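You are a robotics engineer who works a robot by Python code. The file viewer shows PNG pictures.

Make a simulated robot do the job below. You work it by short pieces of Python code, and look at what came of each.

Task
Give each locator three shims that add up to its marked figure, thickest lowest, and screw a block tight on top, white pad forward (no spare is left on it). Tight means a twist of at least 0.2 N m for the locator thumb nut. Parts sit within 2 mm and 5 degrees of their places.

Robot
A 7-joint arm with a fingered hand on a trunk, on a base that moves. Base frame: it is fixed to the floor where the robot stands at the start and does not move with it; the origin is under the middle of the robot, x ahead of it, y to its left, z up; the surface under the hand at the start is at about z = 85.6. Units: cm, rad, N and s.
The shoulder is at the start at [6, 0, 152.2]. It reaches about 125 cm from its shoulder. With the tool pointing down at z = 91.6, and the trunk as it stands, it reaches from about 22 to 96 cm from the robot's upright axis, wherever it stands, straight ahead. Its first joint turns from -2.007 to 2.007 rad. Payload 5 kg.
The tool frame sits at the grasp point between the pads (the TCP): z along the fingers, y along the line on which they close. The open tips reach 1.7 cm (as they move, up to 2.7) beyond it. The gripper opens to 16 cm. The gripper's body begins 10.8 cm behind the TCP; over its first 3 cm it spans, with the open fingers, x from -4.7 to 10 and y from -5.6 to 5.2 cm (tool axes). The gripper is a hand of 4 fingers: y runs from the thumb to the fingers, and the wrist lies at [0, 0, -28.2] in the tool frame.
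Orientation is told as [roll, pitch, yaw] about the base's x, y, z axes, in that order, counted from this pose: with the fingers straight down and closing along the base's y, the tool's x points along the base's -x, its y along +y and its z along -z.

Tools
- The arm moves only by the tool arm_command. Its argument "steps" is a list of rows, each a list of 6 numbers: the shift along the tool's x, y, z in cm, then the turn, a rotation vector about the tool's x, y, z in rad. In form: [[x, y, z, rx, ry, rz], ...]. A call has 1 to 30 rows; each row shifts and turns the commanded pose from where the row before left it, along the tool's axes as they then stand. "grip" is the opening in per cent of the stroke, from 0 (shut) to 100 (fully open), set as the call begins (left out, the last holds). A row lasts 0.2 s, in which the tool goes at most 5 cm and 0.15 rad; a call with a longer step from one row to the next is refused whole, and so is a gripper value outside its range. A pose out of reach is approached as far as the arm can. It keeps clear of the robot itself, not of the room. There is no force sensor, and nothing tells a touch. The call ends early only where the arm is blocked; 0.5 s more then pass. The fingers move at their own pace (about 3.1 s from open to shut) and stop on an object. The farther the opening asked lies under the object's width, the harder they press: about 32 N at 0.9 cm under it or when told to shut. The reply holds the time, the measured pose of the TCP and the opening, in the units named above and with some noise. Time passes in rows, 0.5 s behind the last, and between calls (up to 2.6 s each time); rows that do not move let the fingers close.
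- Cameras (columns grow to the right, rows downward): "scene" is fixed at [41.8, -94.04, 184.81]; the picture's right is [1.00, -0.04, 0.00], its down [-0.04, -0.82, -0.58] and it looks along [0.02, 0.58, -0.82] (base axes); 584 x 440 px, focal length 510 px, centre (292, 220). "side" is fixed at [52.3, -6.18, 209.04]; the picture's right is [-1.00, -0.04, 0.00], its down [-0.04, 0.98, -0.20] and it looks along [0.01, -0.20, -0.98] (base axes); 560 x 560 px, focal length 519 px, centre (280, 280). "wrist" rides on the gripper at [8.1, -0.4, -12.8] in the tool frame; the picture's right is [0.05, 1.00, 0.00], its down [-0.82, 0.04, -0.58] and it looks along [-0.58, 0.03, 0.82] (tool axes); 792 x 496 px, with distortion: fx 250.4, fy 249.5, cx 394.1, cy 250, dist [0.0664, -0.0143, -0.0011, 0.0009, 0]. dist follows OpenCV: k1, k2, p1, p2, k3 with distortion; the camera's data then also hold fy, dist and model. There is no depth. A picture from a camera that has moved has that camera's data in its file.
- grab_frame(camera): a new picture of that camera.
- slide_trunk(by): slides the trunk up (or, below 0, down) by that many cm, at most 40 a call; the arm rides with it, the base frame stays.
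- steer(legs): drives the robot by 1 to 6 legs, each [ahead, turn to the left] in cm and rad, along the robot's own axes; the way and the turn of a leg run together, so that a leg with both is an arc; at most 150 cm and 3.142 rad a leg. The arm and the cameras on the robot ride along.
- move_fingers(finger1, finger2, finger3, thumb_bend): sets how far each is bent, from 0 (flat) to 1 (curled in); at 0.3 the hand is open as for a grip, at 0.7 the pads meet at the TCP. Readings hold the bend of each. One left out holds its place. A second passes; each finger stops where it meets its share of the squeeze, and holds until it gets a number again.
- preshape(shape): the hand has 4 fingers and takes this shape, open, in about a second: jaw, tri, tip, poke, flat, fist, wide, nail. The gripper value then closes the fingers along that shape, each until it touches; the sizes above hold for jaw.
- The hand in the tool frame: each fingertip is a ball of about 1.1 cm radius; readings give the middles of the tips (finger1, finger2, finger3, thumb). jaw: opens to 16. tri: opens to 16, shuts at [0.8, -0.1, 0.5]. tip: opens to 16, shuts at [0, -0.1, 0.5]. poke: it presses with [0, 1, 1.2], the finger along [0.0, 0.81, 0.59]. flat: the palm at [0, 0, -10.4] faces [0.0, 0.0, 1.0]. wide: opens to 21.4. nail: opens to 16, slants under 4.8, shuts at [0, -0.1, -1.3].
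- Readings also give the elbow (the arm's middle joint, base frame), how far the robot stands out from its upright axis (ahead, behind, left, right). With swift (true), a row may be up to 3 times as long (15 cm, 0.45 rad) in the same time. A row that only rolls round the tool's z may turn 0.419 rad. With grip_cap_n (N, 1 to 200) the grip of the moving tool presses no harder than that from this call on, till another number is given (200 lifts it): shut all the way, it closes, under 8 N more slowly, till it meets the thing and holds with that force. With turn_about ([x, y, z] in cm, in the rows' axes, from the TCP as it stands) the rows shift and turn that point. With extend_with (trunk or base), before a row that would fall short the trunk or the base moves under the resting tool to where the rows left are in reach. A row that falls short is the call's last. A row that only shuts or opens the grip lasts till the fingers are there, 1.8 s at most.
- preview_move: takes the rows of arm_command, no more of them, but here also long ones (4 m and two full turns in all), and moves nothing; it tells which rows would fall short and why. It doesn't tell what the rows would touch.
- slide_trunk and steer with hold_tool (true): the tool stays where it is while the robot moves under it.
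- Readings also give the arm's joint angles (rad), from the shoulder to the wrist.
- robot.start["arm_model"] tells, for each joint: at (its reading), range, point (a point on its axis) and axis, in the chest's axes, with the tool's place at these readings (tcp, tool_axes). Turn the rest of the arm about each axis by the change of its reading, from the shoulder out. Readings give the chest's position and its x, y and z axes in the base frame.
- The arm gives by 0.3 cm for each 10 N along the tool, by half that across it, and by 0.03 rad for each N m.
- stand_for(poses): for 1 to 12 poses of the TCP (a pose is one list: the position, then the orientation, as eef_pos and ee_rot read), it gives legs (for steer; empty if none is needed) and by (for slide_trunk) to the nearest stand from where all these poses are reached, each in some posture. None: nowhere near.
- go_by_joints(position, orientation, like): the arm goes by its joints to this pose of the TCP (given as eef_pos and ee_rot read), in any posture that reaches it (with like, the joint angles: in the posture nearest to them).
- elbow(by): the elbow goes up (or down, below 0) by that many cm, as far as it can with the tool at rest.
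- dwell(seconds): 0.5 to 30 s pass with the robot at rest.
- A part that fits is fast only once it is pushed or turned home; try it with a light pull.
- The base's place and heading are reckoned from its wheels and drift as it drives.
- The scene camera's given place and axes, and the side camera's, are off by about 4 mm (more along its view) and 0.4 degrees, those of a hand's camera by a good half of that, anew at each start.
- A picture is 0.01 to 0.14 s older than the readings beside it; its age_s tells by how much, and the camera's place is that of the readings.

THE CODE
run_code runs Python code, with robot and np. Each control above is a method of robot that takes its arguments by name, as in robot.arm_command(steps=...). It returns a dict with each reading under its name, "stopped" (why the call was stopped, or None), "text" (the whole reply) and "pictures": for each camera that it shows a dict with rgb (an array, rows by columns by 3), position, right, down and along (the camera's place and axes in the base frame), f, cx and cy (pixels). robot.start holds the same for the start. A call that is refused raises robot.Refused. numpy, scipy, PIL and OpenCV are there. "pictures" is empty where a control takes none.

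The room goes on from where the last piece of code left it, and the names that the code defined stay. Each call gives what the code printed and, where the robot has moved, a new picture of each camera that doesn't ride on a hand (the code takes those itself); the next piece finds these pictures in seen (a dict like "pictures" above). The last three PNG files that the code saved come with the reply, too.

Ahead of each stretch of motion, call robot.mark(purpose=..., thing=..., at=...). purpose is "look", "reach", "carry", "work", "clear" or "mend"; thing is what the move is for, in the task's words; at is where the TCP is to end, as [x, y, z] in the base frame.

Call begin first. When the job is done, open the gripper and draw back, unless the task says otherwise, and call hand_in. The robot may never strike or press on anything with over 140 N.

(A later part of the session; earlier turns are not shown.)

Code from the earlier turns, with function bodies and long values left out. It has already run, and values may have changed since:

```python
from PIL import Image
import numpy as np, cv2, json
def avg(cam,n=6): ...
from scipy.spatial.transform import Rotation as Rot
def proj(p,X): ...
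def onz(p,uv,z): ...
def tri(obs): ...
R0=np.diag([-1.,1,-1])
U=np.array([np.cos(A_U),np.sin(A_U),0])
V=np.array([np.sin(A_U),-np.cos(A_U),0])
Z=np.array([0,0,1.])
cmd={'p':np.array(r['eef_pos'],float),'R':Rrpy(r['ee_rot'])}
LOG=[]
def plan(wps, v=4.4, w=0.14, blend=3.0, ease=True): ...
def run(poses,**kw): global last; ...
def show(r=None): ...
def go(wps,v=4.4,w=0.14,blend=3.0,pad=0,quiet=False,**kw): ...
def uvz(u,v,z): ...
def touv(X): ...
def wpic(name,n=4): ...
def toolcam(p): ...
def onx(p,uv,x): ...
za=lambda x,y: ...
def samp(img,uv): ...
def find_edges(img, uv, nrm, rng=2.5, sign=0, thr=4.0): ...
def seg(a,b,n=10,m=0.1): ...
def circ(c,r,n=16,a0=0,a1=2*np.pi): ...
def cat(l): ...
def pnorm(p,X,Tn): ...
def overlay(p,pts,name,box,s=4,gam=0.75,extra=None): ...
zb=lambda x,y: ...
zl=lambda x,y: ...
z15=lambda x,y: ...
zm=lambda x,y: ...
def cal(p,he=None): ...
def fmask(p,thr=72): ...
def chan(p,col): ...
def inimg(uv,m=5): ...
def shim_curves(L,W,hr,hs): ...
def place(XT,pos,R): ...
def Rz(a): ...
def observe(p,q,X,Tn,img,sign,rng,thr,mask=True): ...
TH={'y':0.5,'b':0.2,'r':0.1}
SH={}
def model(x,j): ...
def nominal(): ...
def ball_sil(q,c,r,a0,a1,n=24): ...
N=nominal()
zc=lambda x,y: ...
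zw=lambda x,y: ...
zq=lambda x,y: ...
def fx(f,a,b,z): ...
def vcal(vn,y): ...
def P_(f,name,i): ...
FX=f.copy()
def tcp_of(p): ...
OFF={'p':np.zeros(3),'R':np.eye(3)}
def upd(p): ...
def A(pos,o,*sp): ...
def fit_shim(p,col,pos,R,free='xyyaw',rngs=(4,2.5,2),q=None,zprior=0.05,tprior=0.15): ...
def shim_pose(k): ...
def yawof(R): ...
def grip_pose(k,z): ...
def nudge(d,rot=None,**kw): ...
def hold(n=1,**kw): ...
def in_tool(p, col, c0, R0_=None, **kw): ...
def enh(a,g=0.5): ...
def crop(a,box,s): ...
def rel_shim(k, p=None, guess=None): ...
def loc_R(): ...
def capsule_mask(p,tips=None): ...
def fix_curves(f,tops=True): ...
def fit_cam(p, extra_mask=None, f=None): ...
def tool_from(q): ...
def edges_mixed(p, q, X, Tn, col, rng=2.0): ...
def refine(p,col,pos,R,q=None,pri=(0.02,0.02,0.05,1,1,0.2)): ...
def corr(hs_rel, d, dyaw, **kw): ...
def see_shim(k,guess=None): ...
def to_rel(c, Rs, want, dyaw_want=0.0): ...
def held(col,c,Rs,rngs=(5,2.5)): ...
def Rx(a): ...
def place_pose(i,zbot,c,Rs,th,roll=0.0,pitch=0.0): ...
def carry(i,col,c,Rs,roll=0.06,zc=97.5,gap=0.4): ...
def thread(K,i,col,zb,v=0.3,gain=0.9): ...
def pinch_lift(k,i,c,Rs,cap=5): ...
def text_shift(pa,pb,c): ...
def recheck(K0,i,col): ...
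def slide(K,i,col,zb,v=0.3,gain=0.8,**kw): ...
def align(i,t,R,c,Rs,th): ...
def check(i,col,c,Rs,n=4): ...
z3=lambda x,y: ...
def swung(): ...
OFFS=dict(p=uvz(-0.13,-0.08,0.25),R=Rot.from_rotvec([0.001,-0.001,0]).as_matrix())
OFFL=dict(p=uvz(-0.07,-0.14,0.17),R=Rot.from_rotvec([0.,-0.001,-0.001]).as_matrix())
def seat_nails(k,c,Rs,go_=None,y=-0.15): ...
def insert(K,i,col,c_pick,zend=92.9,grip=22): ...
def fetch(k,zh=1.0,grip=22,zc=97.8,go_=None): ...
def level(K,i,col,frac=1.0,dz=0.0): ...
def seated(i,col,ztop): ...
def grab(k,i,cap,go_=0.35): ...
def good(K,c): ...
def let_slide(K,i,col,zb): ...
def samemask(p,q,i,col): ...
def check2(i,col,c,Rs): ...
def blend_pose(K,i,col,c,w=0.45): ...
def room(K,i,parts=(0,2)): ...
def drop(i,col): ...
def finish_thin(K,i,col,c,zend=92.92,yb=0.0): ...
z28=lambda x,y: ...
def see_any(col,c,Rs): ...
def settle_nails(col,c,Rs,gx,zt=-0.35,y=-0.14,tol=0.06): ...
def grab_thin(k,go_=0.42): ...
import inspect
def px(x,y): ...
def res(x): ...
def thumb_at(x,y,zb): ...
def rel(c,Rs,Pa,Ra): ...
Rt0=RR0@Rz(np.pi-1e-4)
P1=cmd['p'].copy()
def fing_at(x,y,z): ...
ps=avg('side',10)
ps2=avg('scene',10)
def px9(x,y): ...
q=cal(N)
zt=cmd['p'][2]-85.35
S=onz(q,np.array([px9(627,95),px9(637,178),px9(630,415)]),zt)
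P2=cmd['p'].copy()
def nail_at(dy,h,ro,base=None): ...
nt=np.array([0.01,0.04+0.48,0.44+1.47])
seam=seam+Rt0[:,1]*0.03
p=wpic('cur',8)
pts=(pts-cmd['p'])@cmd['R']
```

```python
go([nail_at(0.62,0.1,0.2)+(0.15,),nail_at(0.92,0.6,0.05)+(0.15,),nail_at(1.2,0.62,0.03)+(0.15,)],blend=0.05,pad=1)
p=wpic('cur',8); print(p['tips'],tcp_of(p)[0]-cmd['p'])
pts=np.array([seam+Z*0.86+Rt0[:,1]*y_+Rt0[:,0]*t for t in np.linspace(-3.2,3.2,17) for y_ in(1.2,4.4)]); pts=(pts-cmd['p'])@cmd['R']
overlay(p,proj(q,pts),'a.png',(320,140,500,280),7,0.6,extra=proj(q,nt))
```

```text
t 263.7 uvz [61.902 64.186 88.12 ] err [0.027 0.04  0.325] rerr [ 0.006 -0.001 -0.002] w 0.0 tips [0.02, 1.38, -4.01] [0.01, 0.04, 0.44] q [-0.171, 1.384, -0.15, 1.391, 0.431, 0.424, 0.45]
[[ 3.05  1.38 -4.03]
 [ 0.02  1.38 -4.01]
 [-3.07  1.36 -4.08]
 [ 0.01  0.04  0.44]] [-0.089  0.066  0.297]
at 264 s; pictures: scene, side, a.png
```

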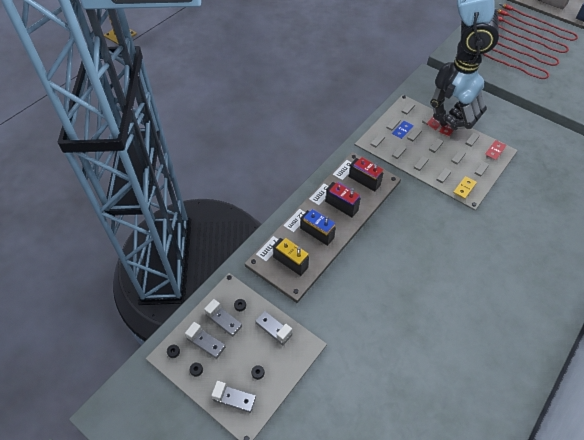

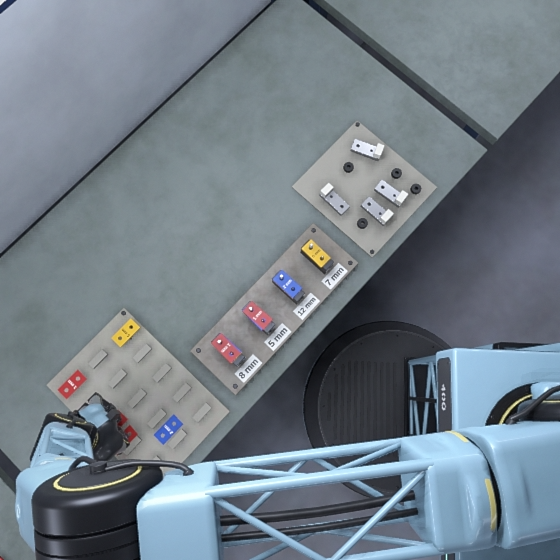

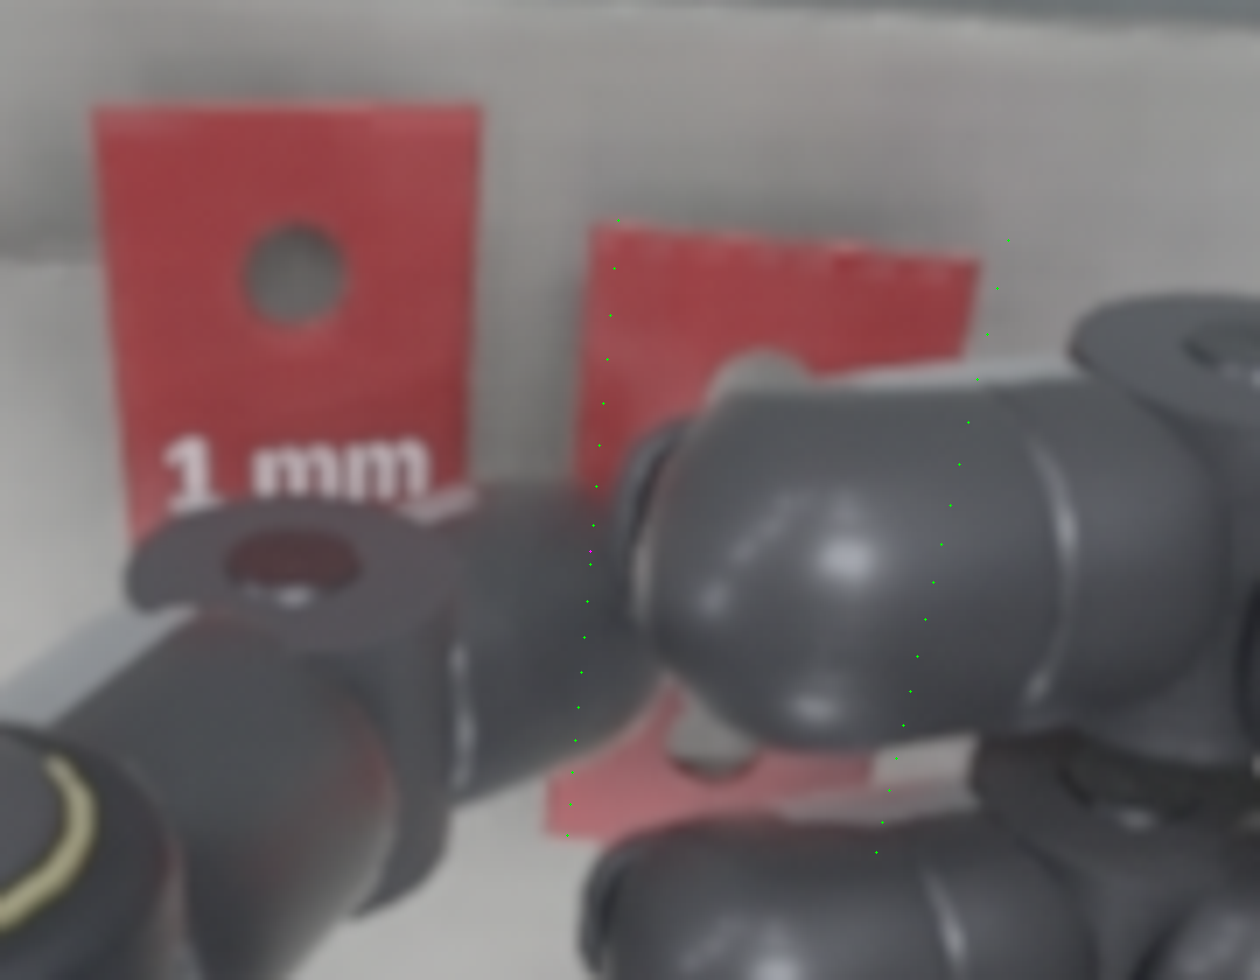

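```python
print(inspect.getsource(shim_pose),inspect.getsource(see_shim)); print({k:v for k,v in SH.items() if k[0]=='r'})
robot.mark(purpose='clear',thing='1 mm shim',at=[*nail_at(2.5,3.3,0)[0].round(1)])
go([nail_at(0.8,0.72,0.03)+(0.25,),nail_at(0.8,1.6,0.0)+(0.8,),nail_at(2.5,3.3,0.0)+(2.0,)],blend=0.5,quiet=True)
r=robot.preshape(shape='nail'); last=r; show(r)
p=wpic('cur',6); capsule_mask(p)
c3w=seam+Z*0.86+Rt0[:,1]*2.6; ct=(c3w-cmd['p'])@cmd['R']
cA,RA,inf,p=see_any('r',ct,R0); overlay(p,inf['uv'],'a.png',(280,130,700,330),3,0.6)
R3W=(cmd['p']+cmd['R']@cA,cmd['R']@RA); print(touv(R3W[0]))
```

```text
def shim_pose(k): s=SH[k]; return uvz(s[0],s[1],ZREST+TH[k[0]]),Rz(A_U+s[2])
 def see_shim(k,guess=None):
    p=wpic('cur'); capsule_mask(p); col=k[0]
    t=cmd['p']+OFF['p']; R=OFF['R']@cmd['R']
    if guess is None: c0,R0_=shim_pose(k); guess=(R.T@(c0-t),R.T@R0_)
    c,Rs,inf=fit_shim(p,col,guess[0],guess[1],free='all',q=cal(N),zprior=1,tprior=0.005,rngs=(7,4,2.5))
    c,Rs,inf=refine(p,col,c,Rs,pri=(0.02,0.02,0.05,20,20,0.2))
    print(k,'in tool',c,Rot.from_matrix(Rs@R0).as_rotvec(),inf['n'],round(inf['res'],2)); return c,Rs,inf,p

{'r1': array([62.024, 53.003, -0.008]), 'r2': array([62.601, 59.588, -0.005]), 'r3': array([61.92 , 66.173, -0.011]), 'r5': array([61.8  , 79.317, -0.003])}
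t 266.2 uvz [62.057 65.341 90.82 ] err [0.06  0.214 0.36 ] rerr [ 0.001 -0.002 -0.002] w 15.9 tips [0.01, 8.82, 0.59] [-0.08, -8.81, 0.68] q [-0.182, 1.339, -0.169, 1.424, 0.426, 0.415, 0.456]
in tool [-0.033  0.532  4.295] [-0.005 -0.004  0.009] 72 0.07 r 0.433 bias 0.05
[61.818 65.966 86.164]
at 266 s; pictures: scene, side, a.png
```

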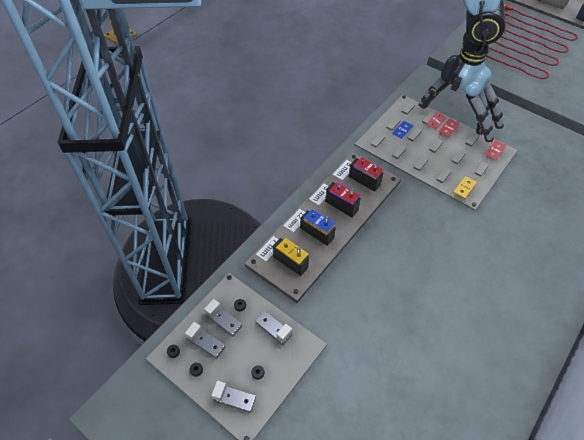

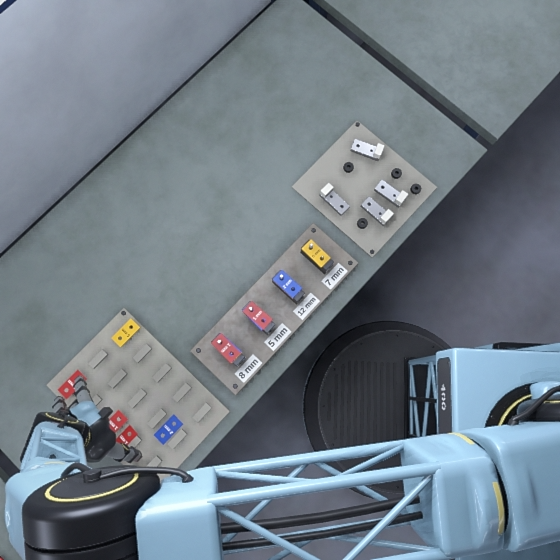

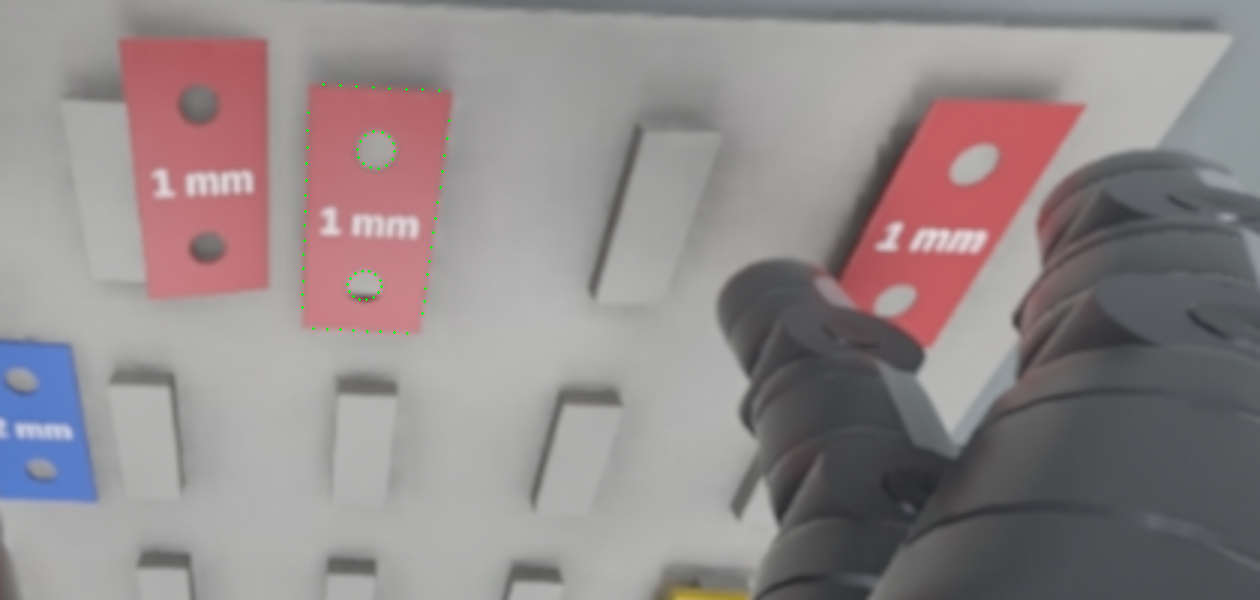

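```python
OFF.update(OFFS); c5,R5=shim_pose('r5'); g=c5-R5[:,0]*0.42+Z*0.8; 
robot.mark(purpose='reach',thing='1 mm shim',at=[*(g-Z*1.2).round(1)])
pg,_=A(g,0.)
go([(np.r_[pg[:2],cmd['p'][2]-0.3]-V*1.0,Rt0,1.3),(pg,Rt0,1.0)],blend=1.5,grip=22,grip_cap_n=200,pad=1)
c,Rs,inf,p=see_any('r',[0.42,0,0.8],R0); overlay(p,inf['uv'],'a.png',(240,100,560,340),3,0.6)
Image.fromarray(np.clip(p['rgb'],0,255).astype(np.uint8)).save('b.png')
```

```text
t 269.4 uvz [61.356 79.437 87.27 ] err [ 0.002 -0.06   0.281] rerr [ 0.002 -0.001 -0.002] w 3.56 tips [0.05, 2.71, -1.17] [-0.03, -3.03, -1.46] q [-0.045, 1.552, -0.227, 0.949, 0.372, 0.675, 0.452]
in tool [ 0.713 -0.082  0.685] [0.012 0.005 0.009] 72 0.09 r 0.438 bias -0.0
at 269 s; pictures: scene, side, a.png, b.png
```

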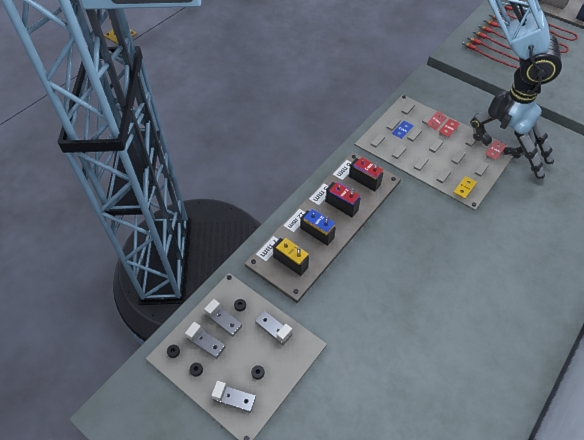

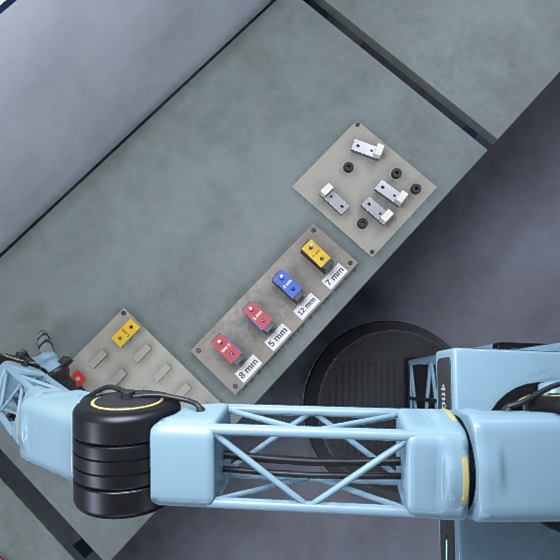

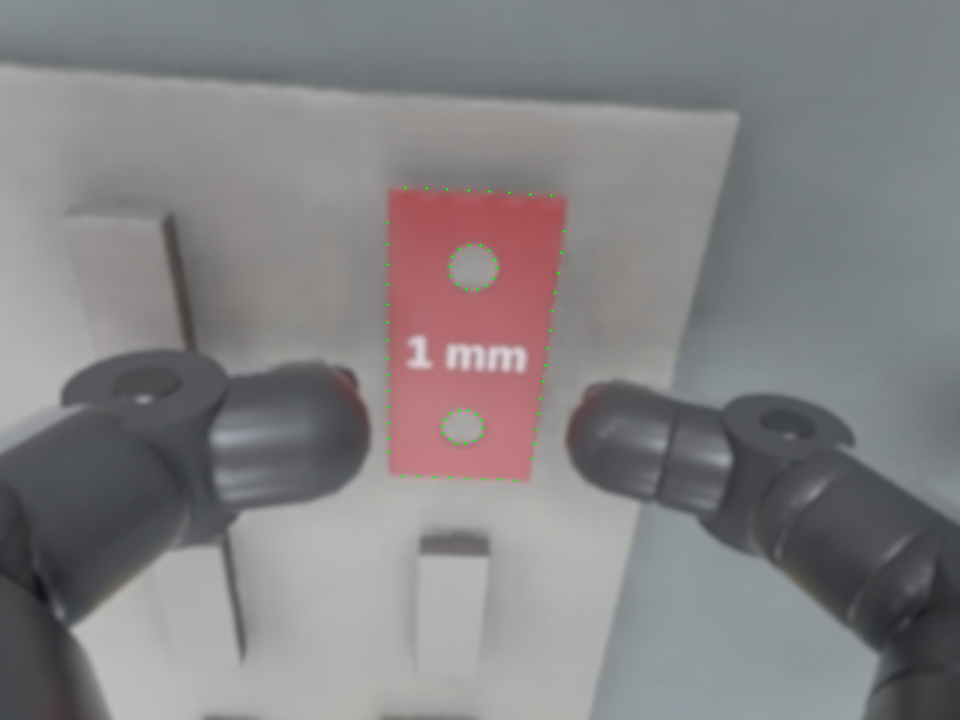

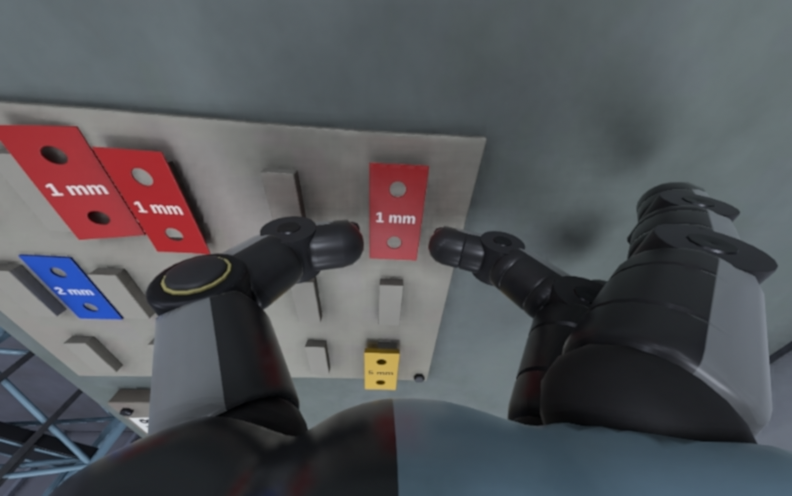

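```python
pp,RR=to_rel(c,Rs,[0.42,-0.14,-0.47]); print(pp[2]); go([(pp,RR,0.5)],pad=1)
for _ in range(2): c,Rs,inf,p=see_any('r',[0.42,-0.14,-0.42],R0)
print(p['tips'],tcp_of(p)[0]-cmd['p']); overlay(p,inf['uv'],'a.png',(260,120,540,320),4,0.6)
```

```text
85.83355024860839
t 270.4 uvz [61.696 79.62  86.17 ] err [ 0.134 -0.107  0.336] rerr [ 0.004  0.001 -0.002] w 3.56 tips [0.05, 2.71, -1.17] [-0.03, -3.03, -1.46] q [-0.047, 1.581, -0.23, 0.913, 0.374, 0.684, 0.469]
in tool [ 0.381 -0.078 -0.434] [ 0.001 -0.002 -0.004] 72 0.08 r 0.445 bias 0.05
in tool [ 0.38  -0.079 -0.434] [ 0.003 -0.002 -0.003] 72 0.08 r 0.444 bias 0.03
[[ 3.06 12.43 -1.52]
 [ 0.05  2.71 -1.17]
 [-2.99 12.42 -1.47]
 [-0.03 -3.03 -1.46]] [ 0.009 -0.06   0.276]
at 270 s; pictures: scene, side, a.png
```

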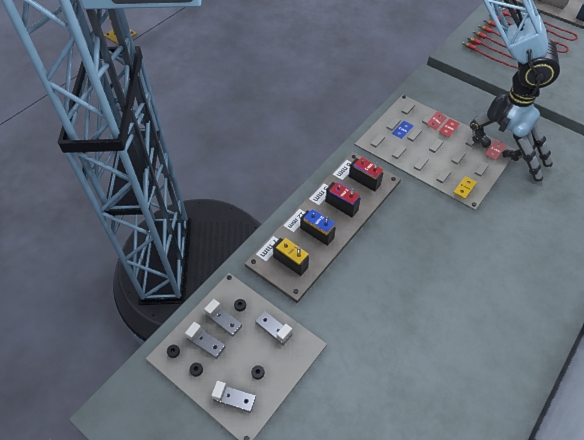

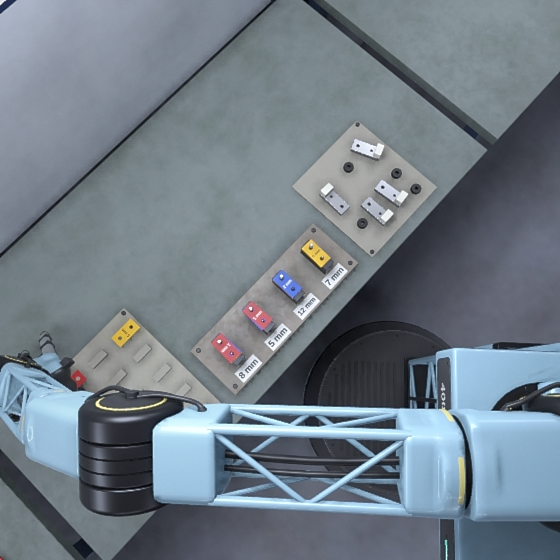

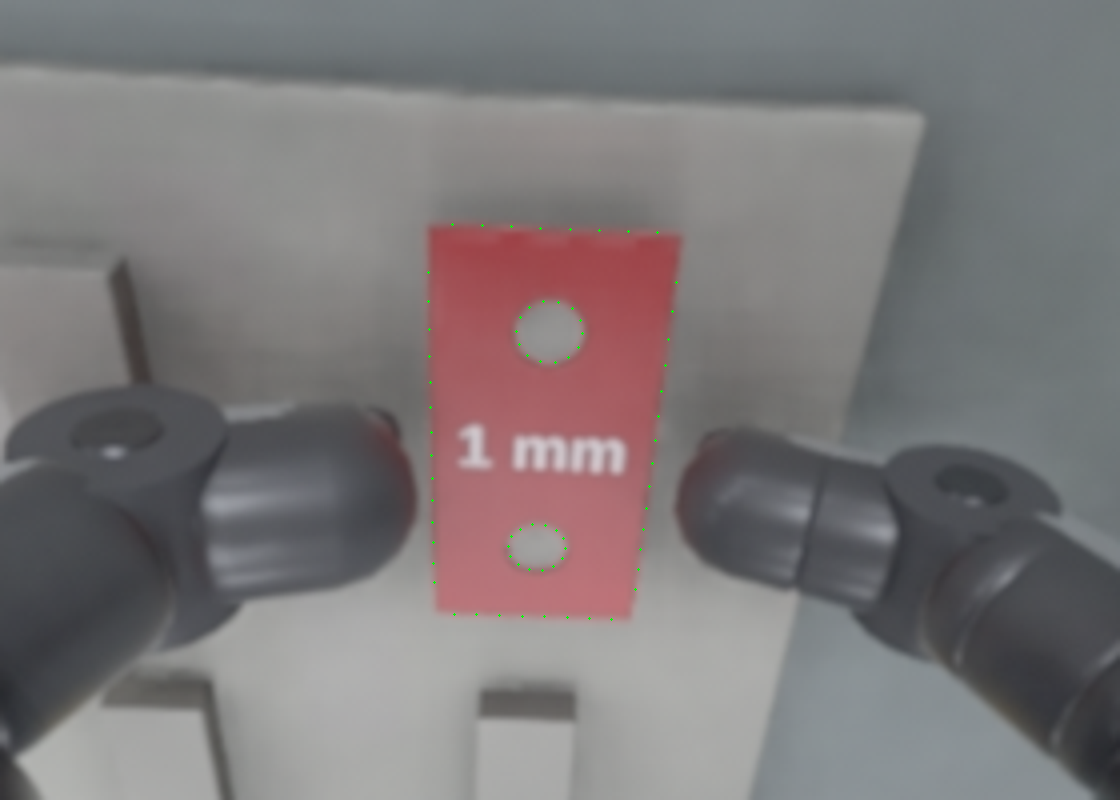

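```python
hold(2,grip=0,grip_cap_n=5); c,Rs,inf,p=held('r',c,Rs); print(last['fingertips'])
overlay(p,inf['uv'],'a.png',(260,120,540,320),4,0.6)
```

```text
t 272.1 uvz [61.58  79.469 86.17 ] err [-0.056 -0.097  0.336] rerr [ 0.004  0.001 -0.002] w 2.02 tips [-0.06, 1.86, -1.24] [0.0, -2.47, -1.36] q [-0.047, 1.58, -0.229, 0.913, 0.374, 0.684, 0.469]
held [ 0.353 -0.27  -0.373] [-0.011 -0.005  0.007] 56 0.09
[[3.05, 10.8, -0.34], [-0.06, 1.86, -1.24], [-2.96, 10.6, -0.17], [0.0, -2.47, -1.36]]
at 272 s; pictures: scene, side, a.png
```

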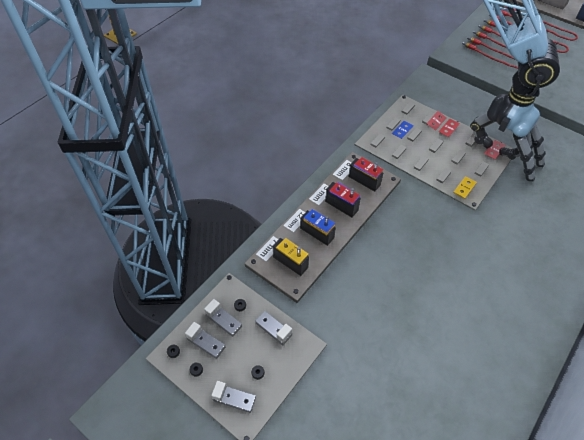

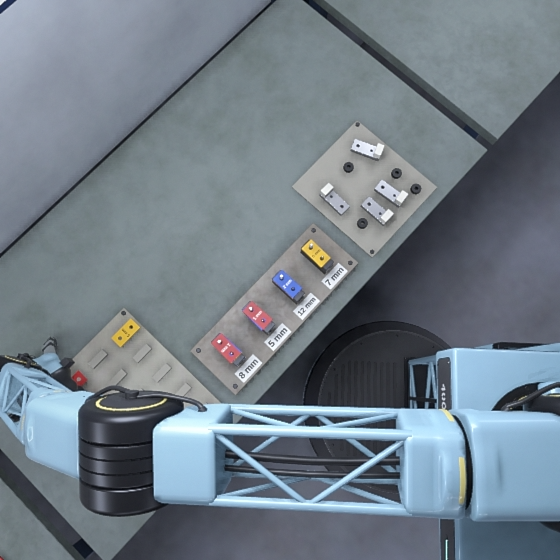

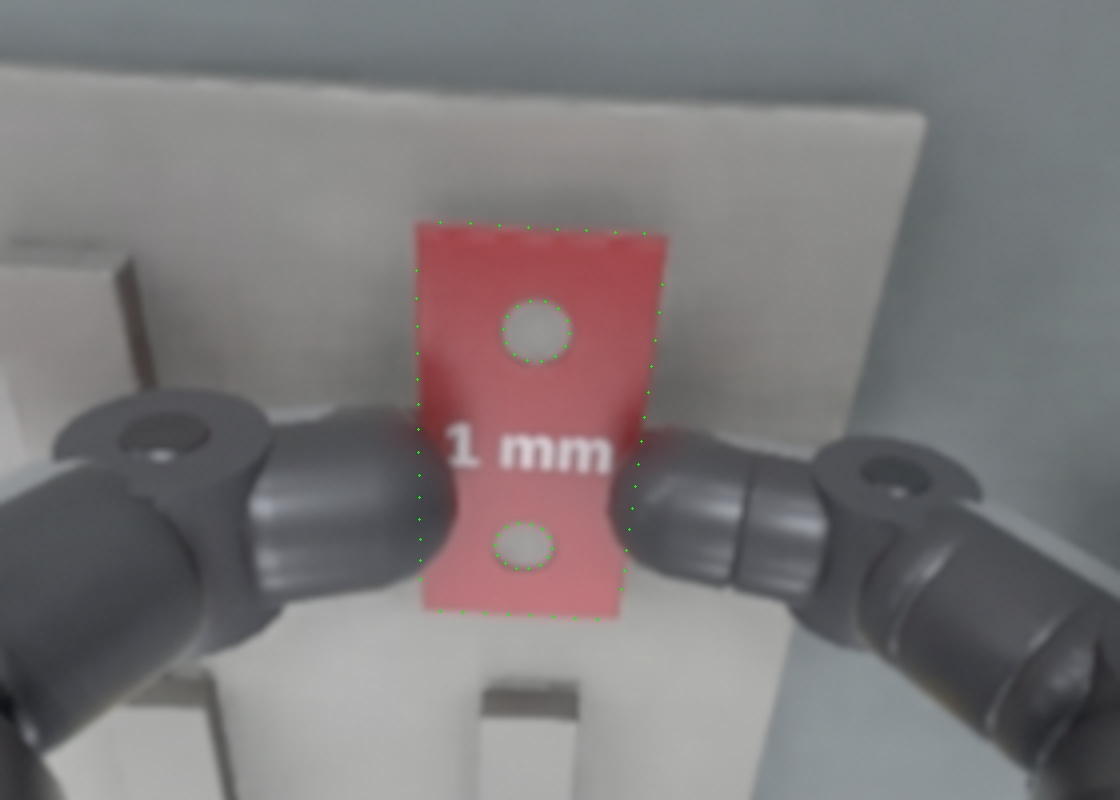

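```python
def carry(i,col,c,Rs,roll=0.06,zc=97.5,gap=0.4):
    OFF.update(OFFL); pp,Rt=place_pose(i,94.97+gap,c,Rs,TH[col],roll)
    s=touv(cmd['p']); e=touv(pp); y0=yawof(cmd['R']@R0); sg=np.sign(yawof(loc_R())-y0)
    w1=uvz(max(s[0]-5,41),s[1]+(e[1]-s[1])*0.15,zc+pp[2]-(94.97+gap))
    go([A(w1,y0+0.3*sg),A(np.r_[pp[:2],w1[2]]+U*1.0,Rt),A(pp,Rt,1.0)],v=4.0,blend=4,pad=1)
    return check(i,col,c,Rs)
print(yawof(cmd['R']@R0),yawof(loc_R()))
robot.mark(purpose='carry',thing='1 mm shim',at=[*fx(FX,0,-1.4,92.8).round(1)])
nudge(Z*2.4,v=0.7); c,Rs,inf,p=held('r',c,Rs); assert inf['n']>40 and abs(c[2]+0.35)<0.25
K=carry(0,'r',c,Rs,roll=0.14,gap=0.5); print(good(K,c))
overlay(K['p'],K['inf']['uv'],'a.png',(280,110,520,330),4,0.6)
```

```text
-2.2827710440781543 -0.7092363355670952
t 273.5 uvz [61.744 79.461 88.49 ] err [0.044 0.033 0.256] rerr [ 0.003 -0.    -0.002] w 1.86 tips [0.1, 1.8, -1.23] [0.05, -2.35, -1.32] q [-0.052, 1.529, -0.227, 0.972, 0.372, 0.677, 0.463]
held [ 0.325 -0.295 -0.335] [-0.037  0.002  0.002] 57 0.15
t 278.1 uvz [ 1.675 58.532 95.02 ] err [-0.153 -0.002 -0.082] rerr [ 0.004 -0.001 -0.001] w 0.0 tips [0.05, 0.78, -1.15] [0.08, -1.29, -1.44] q [1.11, 1.138, 0.084, 2.114, -0.792, -0.08, -1.143]
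held [ 0.176 -0.224 -0.335] [-0.037  0.002 -0.006] 5 0.16 | cam 128 0.11 off [-0.065 -0.136  0.08 ] [ 0.003 -0.    -0.002]
stud hole z 95.38 off [ 0.023 -0.053]  pin hole z 95.39 off [ 0.047 -0.053]
False
at 278 s; pictures: scene, side, a.png
```

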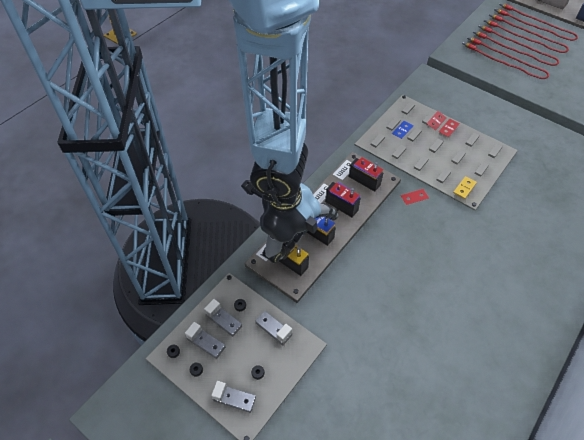

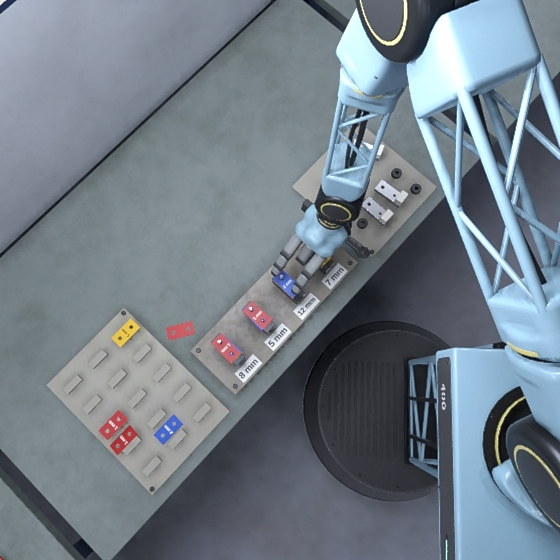

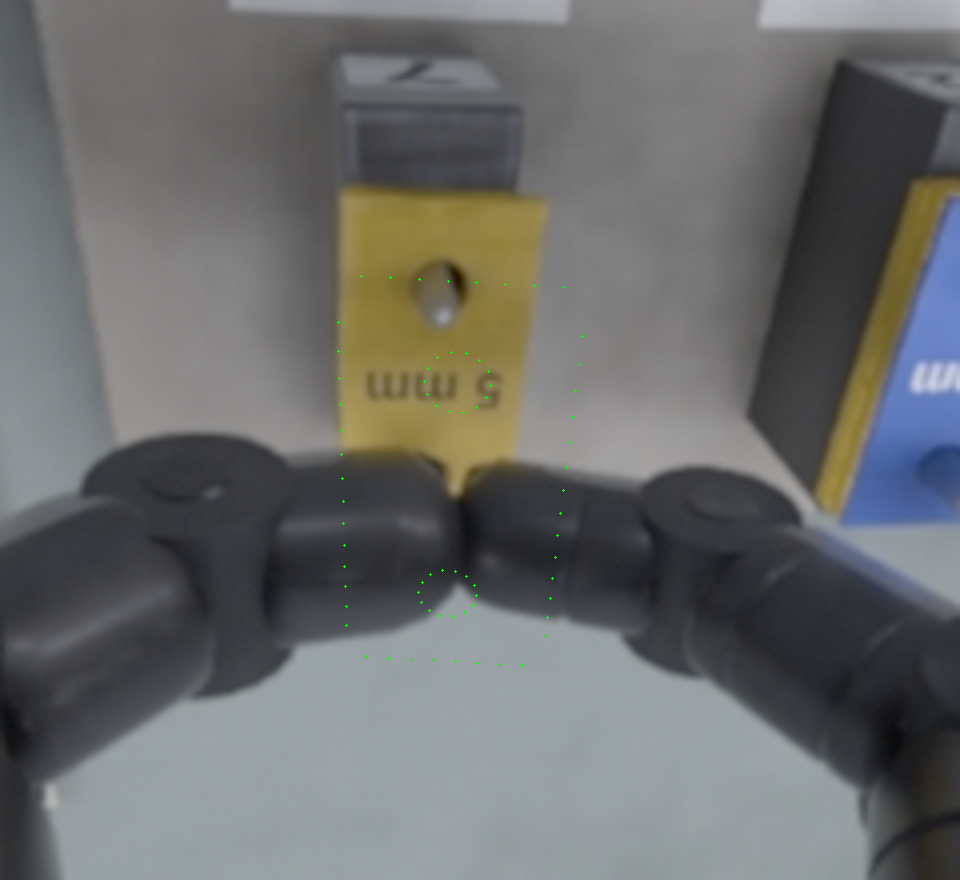

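```python
for l in LOG:
    if l.get('shape')=='nail' and l['width']<2.8 and l['t']>120:
        f=l['fingertips']; print(l['t'],touv(np.array(l['eef_pos'])).round(1),l['width'],f[1],f[3],round(f[1][1]-f[3][1],2),f[0])
ps=avg('side',10); overlay(ps,None,'b.png',(150,300,215,365),14,0.7)
ps2=avg('scene',10); overlay(ps2,None,'c.png',(385,170,445,220),16,0.7)
```

```text
120.1 [31.6 58.8 94.6] 2.32 [0.02, 2.05, -1.18] [0.06, -2.6, -1.31] 4.65 [2.94, 9.61, 0.45]
121.3 [31.8 58.7 92.8] 2.3 [0.02, 2.05, -1.18] [0.06, -2.6, -1.31] 4.65 [2.94, 9.61, 0.45]
122.6 [31.7 58.8 92.5] 2.55 [-0.01, 2.21, -1.28] [-0.03, -2.58, -1.49] 4.79 [2.94, 9.61, 0.45]
124.0 [31.6 58.6 93. ] 2.21 [-0.05, 2.13, -1.1] [0.03, -2.63, -1.4] 4.76 [2.94, 9.61, 0.45]
125.4 [31.8 58.6 93.1] 2.2 [-0.05, 2.13, -1.1] [0.03, -2.63, -1.4] 4.76 [2.94, 9.61, 0.45]
133.5 [45.7 59.1 86.4] 2.23 [0.03, 2.12, -1.21] [-0.06, -2.65, -1.41] 4.77 [2.93, 10.53, -0.09]
135.0 [45.9 59.  88.9] 2.19 [-0.08, 2.06, -1.12] [-0.01, -2.6, -1.31] 4.66 [2.98, 9.48, 0.43]
138.3 [11.8 58.7 95.6] 2.18 [-0.08, 2.06, -1.12] [-0.01, -2.6, -1.31] 4.66 [2.98, 9.48, 0.43]
139.7 [11.8 58.7 94.7] 2.18 [-0.08, 2.06, -1.12] [-0.01, -2.6, -1.31] 4.66 [2.98, 9.48, 0.43]
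140.7 [11.7 58.6 93.9] 2.18 [-0.08, 2.06, -1.12] [-0.01, -2.6, -1.31] 4.66 [2.98, 9.48, 0.43]
149.0 [46.2 66.  86.5] 2.19 [0.02, 2.01, -1.24] [0.02, -2.8, -1.27] 4.81 [3.06, 10.55, -0.04]
150.6 [46.2 66.1 89. ] 2.12 [-0.01, 2.13, -1.13] [0.04, -2.63, -1.27] 4.76 [3.03, 9.43, 0.45]
153.9 [11.7 58.6 95.6] 2.12 [0.03, 1.93, -1.11] [0.04, -2.63, -1.27] 4.56 [3.03, 9.43, 0.45]
155.2 [11.7 58.5 94.8] 2.15 [0.03, 1.98, -1.28] [0.06, -2.76, -1.31] 4.74 [2.98, 9.42, 0.53]
156.2 [11.8 58.5 93.8] 2.15 [0.03, 1.98, -1.28] [0.06, -2.76, -1.31] 4.74 [2.98, 9.42, 0.53]
164.2 [45.7 72.3 86.5] 2.26 [-0.07, 2.03, -1.15] [0.03, -2.59, -1.47] 4.62 [2.99, 11.44, -0.48]
165.6 [45.9 72.4 88.7] 2.26 [-0.07, 2.03, -1.15] [0.03, -2.59, -1.47] 4.62 [2.98, 10.75, -0.1]
169.1 [ 1.7 58.6 95.6] 2.26 [0.01, 2.14, -1.27] [0.03, -2.59, -1.47] 4.73 [2.98, 10.75, -0.1]
170.4 [ 1.8 58.6 94.6] 2.26 [0.01, 2.14, -1.27] [0.03, -2.59, -1.47] 4.73 [2.98, 10.75, -0.1]
171.4 [ 1.7 58.7 93.3] 2.22 [0.01, 2.14, -1.27] [0.03, -2.59, -1.47] 4.73 [2.98, 10.75, -0.1]
175.4 [ 1.7 60.7 94.1] 1.51 [0.02, 1.7, -1.18] [-0.01, -2.11, -1.37] 3.81 [2.96, 12.35, -1.41]
177.0 [ 1.7 60.8 93.1] 1.42 [0.02, 1.76, -1.17] [-0.04, -2.0, -1.45] 3.76 [2.98, 12.6, -1.47]
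184.3 [54.4 72.7 86.2] 2.22 [-0.04, 2.19, -1.23] [0.05, -2.46, -1.42] 4.65 [2.98, 11.21, -0.43]
185.7 [54.4 72.7 88.4] 2.29 [-0.04, 2.19, -1.23] [0.05, -2.46, -1.42] 4.65 [2.93, 10.06, 0.15]
189.5 [11.7 58.7 95.3] 2.3 [-0.04, 2.19, -1.23] [0.05, -2.46, -1.42] 4.65 [2.93, 10.06, 0.15]
190.7 [11.8 58.8 94.3] 2.3 [-0.04, 2.19, -1.23] [0.05, -2.46, -1.42] 4.65 [2.93, 10.06, 0.15]
191.7 [11.7 58.6 92.8] 2.3 [-0.04, 2.19, -1.23] [0.05, -2.46, -1.42] 4.65 [2.93, 10.06, 0.15]
192.3 [11.6 58.7 92.7] 2.3 [-0.04, 2.19, -1.23] [0.05, -2.46, -1.42] 4.65 [2.93, 10.06, 0.15]
200.9 [54.2 79.4 86. ] 2.3 [0.01, 2.15, -1.19] [0.03, -2.57, -1.36] 4.72 [3.01, 11.34, -0.67]
202.4 [54.3 79.4 88.4] 2.2 [0.02, 2.07, -1.21] [-0.04, -2.46, -1.44] 4.53 [3.0, 10.04, 0.14]
205.8 [31.8 58.9 95.4] 2.19 [0.02, 2.07, -1.21] [-0.04, -2.46, -1.44] 4.53 [3.0, 10.04, 0.14]
207.1 [31.8 58.7 94.2] 2.19 [0.02, 2.07, -1.21] [-0.04, -2.46, -1.44] 4.53 [3.0, 10.04, 0.14]
208.2 [31.7 58.8 92.8] 2.19 [0.02, 2.07, -1.21] [-0.04, -2.46, -1.44] 4.53 [3.0, 10.04, 0.14]
217.7 [63.  59.5 86.1] 1.97 [-0.03, 1.91, -1.24] [-0.1, -2.37, -1.39] 4.28 [3.04, 10.99, -0.33]
219.2 [63.  59.6 88.3] 0.21 [0.01, 0.97, -1.31] [-0.02, -1.52, -1.47] 2.49 [3.01, 12.32, -1.35]
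225.5 [61.9 73.2 86.3] 2.06 [-0.03, 2.04, -1.24] [-0.03, -2.28, -1.46] 4.32 [3.04, 11.29, -0.49]
226.9 [61.9 73.6 88.7] 1.99 [-0.02, 1.88, -1.23] [-0.03, -2.28, -1.46] 4.16 [3.02, 10.61, 0.1]
229.8 [31.7 60.  95.6] 1.94 [-0.02, 1.88, -1.23] [-0.03, -2.28, -1.46] 4.16 [3.02, 10.61, 0.1]
230.8 [31.7 60.  94.2] 1.94 [-0.02, 1.88, -1.23] [-0.03, -2.28, -1.46] 4.16 [3.02, 10.61, 0.1]
232.0 [31.8 60.1 92.8] 1.81 [-0.03, 1.78, -1.21] [-0.03, -2.15, -1.52] 3.93 [3.02, 10.61, 0.1]
241.3 [62.4 66.1 86.3] 1.56 [0.01, 1.49, -1.36] [-0.03, -2.2, -1.53] 3.69 [3.04, 11.2, -0.48]
252.1 [61.7 64.7 88.5] 1.89 [-0.01, 2.05, -1.17] [0.0, -2.11, -1.48] 4.16 [3.03, 12.25, -1.27]
253.0 [61.8 64.7 87.4] 1.89 [-0.01, 2.05, -1.17] [0.0, -2.11, -1.48] 4.16 [3.03, 12.25, -1.27]
254.4 [61.8 64.3 86.4] 1.97 [-0.01, 2.05, -1.17] [-0.04, -2.23, -1.44] 4.28 [3.03, 12.25, -1.27]
256.5 [63.7 64.8 89.7] 1.98 [-0.01, 2.05, -1.17] [-0.04, -2.3, -1.4] 4.35 [3.03, 12.25, -1.27]
272.1 [61.6 79.5 86.2] 2.02 [-0.06, 1.86, -1.24] [0.0, -2.47, -1.36] 4.33 [3.05, 10.8, -0.34]
273.5 [61.7 79.5 88.5] 1.86 [0.1, 1.8, -1.23] [0.05, -2.35, -1.32] 4.15 [3.01, 9.98, 0.21]
278.1 [ 1.7 58.5 95. ] 0.0 [0.05, 0.78, -1.15] [0.08, -1.29, -1.44] 2.07 [3.01, 9.98, 0.21]
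at 278 s; pictures: b.png, c.png
```

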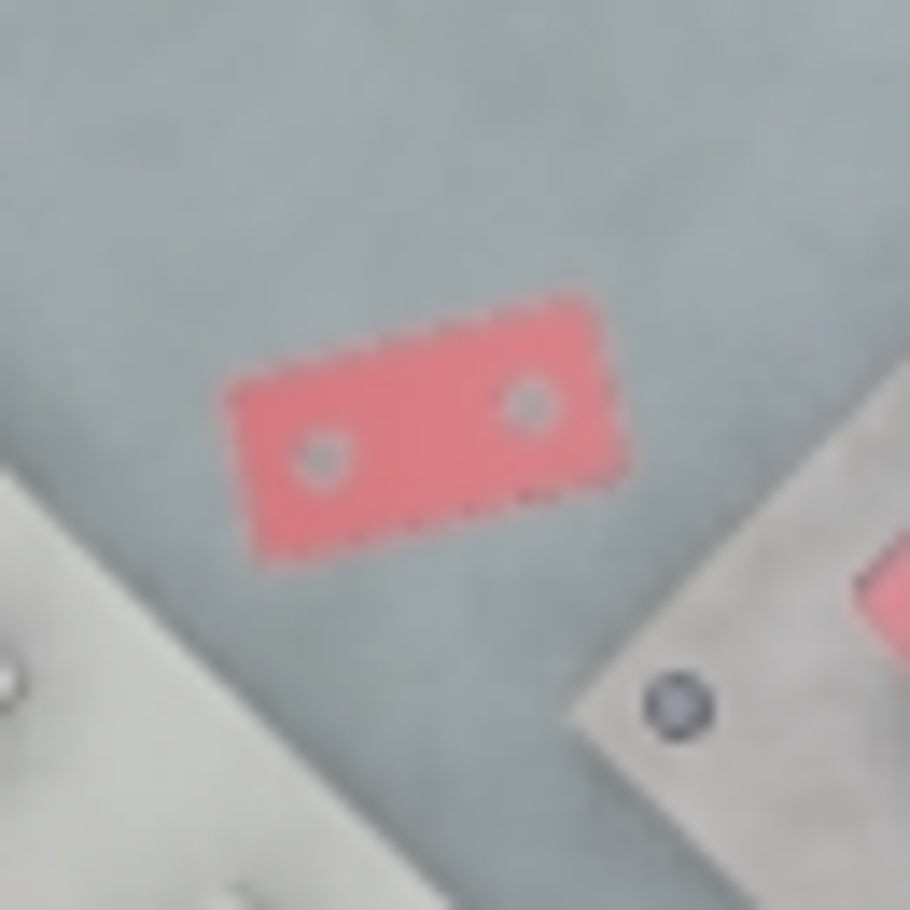

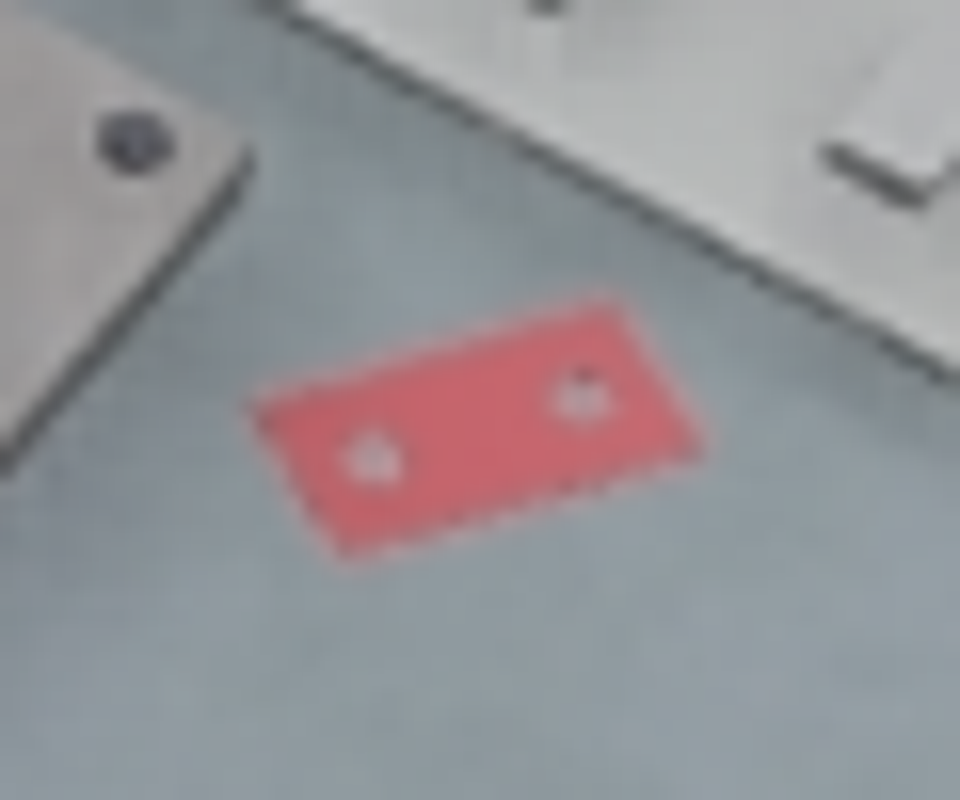

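```python
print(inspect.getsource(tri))
for l in LOG:
    if l.get('shape')=='nail' and l['width']<2.8 and l['t']<120:
        f=l['fingertips']; print(l['t'],touv(np.array(l['eef_pos'])).round(1),l['width'],round(f[1][1]-f[3][1],2),f[0])
sd=lambda x,y:np.array([150+x/14,300+y/14]); sc=lambda x,y:np.array([385+x/16,170+y/16])
pairs=[((324,460),(583,400)),((531,405),(374,460)),((570,715),(250,147)),((679,706),(134,143))]
for a,b in pairs:
    X=tri([ps,ps2],[sd(*a),sc(*b)]); print(X, touv(X[0] if isinstance(X,tuple) else X))
```

```text
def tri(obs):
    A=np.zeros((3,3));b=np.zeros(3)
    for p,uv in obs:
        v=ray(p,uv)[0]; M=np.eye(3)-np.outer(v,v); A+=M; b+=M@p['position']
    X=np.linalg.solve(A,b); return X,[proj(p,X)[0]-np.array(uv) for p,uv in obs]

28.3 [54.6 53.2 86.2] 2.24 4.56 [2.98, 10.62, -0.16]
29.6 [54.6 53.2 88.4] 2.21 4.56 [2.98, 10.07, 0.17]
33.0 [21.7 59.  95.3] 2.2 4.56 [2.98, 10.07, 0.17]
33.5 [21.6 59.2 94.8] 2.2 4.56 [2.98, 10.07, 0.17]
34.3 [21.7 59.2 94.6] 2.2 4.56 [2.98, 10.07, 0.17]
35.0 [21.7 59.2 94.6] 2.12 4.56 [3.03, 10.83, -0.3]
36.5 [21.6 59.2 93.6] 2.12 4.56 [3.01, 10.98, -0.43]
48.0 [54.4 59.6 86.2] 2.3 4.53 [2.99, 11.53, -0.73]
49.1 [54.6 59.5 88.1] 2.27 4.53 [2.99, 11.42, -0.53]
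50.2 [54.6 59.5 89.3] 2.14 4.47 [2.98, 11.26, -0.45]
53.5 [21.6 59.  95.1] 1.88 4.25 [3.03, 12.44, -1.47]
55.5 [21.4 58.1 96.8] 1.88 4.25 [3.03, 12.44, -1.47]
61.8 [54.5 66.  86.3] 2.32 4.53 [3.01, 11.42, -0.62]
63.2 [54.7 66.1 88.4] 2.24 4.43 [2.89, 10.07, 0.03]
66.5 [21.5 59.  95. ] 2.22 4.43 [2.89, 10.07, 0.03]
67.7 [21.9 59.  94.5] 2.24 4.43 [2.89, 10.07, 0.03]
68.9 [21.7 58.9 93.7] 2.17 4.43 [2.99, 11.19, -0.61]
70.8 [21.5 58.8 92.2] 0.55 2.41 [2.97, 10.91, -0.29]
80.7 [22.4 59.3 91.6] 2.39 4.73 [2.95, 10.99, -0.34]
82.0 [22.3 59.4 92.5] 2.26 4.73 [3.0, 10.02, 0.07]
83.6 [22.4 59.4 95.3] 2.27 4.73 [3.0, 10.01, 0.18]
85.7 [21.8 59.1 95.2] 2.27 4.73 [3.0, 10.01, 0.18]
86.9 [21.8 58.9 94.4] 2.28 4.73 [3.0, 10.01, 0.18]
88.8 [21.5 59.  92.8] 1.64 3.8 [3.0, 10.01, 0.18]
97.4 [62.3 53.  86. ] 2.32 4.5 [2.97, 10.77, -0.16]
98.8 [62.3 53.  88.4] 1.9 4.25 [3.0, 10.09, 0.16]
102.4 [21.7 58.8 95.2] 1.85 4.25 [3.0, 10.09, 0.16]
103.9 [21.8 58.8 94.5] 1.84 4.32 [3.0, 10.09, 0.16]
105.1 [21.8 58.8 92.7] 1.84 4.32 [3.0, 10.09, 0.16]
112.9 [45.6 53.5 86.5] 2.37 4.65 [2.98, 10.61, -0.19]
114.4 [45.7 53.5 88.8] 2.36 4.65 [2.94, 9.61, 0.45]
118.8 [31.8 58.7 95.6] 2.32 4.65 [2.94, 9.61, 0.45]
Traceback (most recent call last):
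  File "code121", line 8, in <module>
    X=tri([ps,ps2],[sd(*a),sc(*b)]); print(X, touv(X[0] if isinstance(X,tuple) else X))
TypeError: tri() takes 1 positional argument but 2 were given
at 278 s; pictures: none, as the robot has not moved
```

```python
TT=[]
for a,b in pairs:
    X,e=tri([(ps,sd(*a)),(ps2,sc(*b))]); TT.append(X); print(X, touv(X), e)
d=TT[0]-TT[1]; print(np.linalg.norm(d),np.arctan2(d[1],d[0]))
# tray edge and r3 for the offset between the fixed cameras and the commanded frame
ps_=avg('side',10); overlay(ps_,None,'b.png',(90,395,155,460),14,0.7); overlay(ps2,None,'c.png',(415,100,470,145),18,0.7)
print(OFFS,OFFL)
```

```text
[ 77.869 -17.345  84.873] [37.26  70.541 84.873] [array([2.113, 0.483]), array([ 2.118, -0.078])]
[ 74.394 -18.432  84.942] [34.179 68.6   84.942] [array([2.118, 0.47 ]), array([ 2.132, -0.054])]
[ 73.115 -13.143  86.198] [37.378 64.198 86.198] [array([2.107, 0.444]), array([ 2.042, -0.056])]
[ 71.204 -13.344  86.632] [35.987 62.873 86.632] [array([2.216, 0.457]), array([ 2.145, -0.047])]
3.641604157871164 0.30327074954510413
{'p': array([-0.074,  0.037,  0.27 ]), 'R': array([[ 1.   , -0.   , -0.001],
       [-0.   ,  1.   , -0.001],
       [ 0.001,  0.001,  1.   ]])} {'p': array([-0.005,  0.056,  0.18 ]), 'R': array([[ 1.   ,  0.001, -0.001],
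       [-0.001,  1.   ,  0.   ],
       [ 0.001,  0.   ,  1.   ]])}
at 278 s; pictures: b.png, c.png
```

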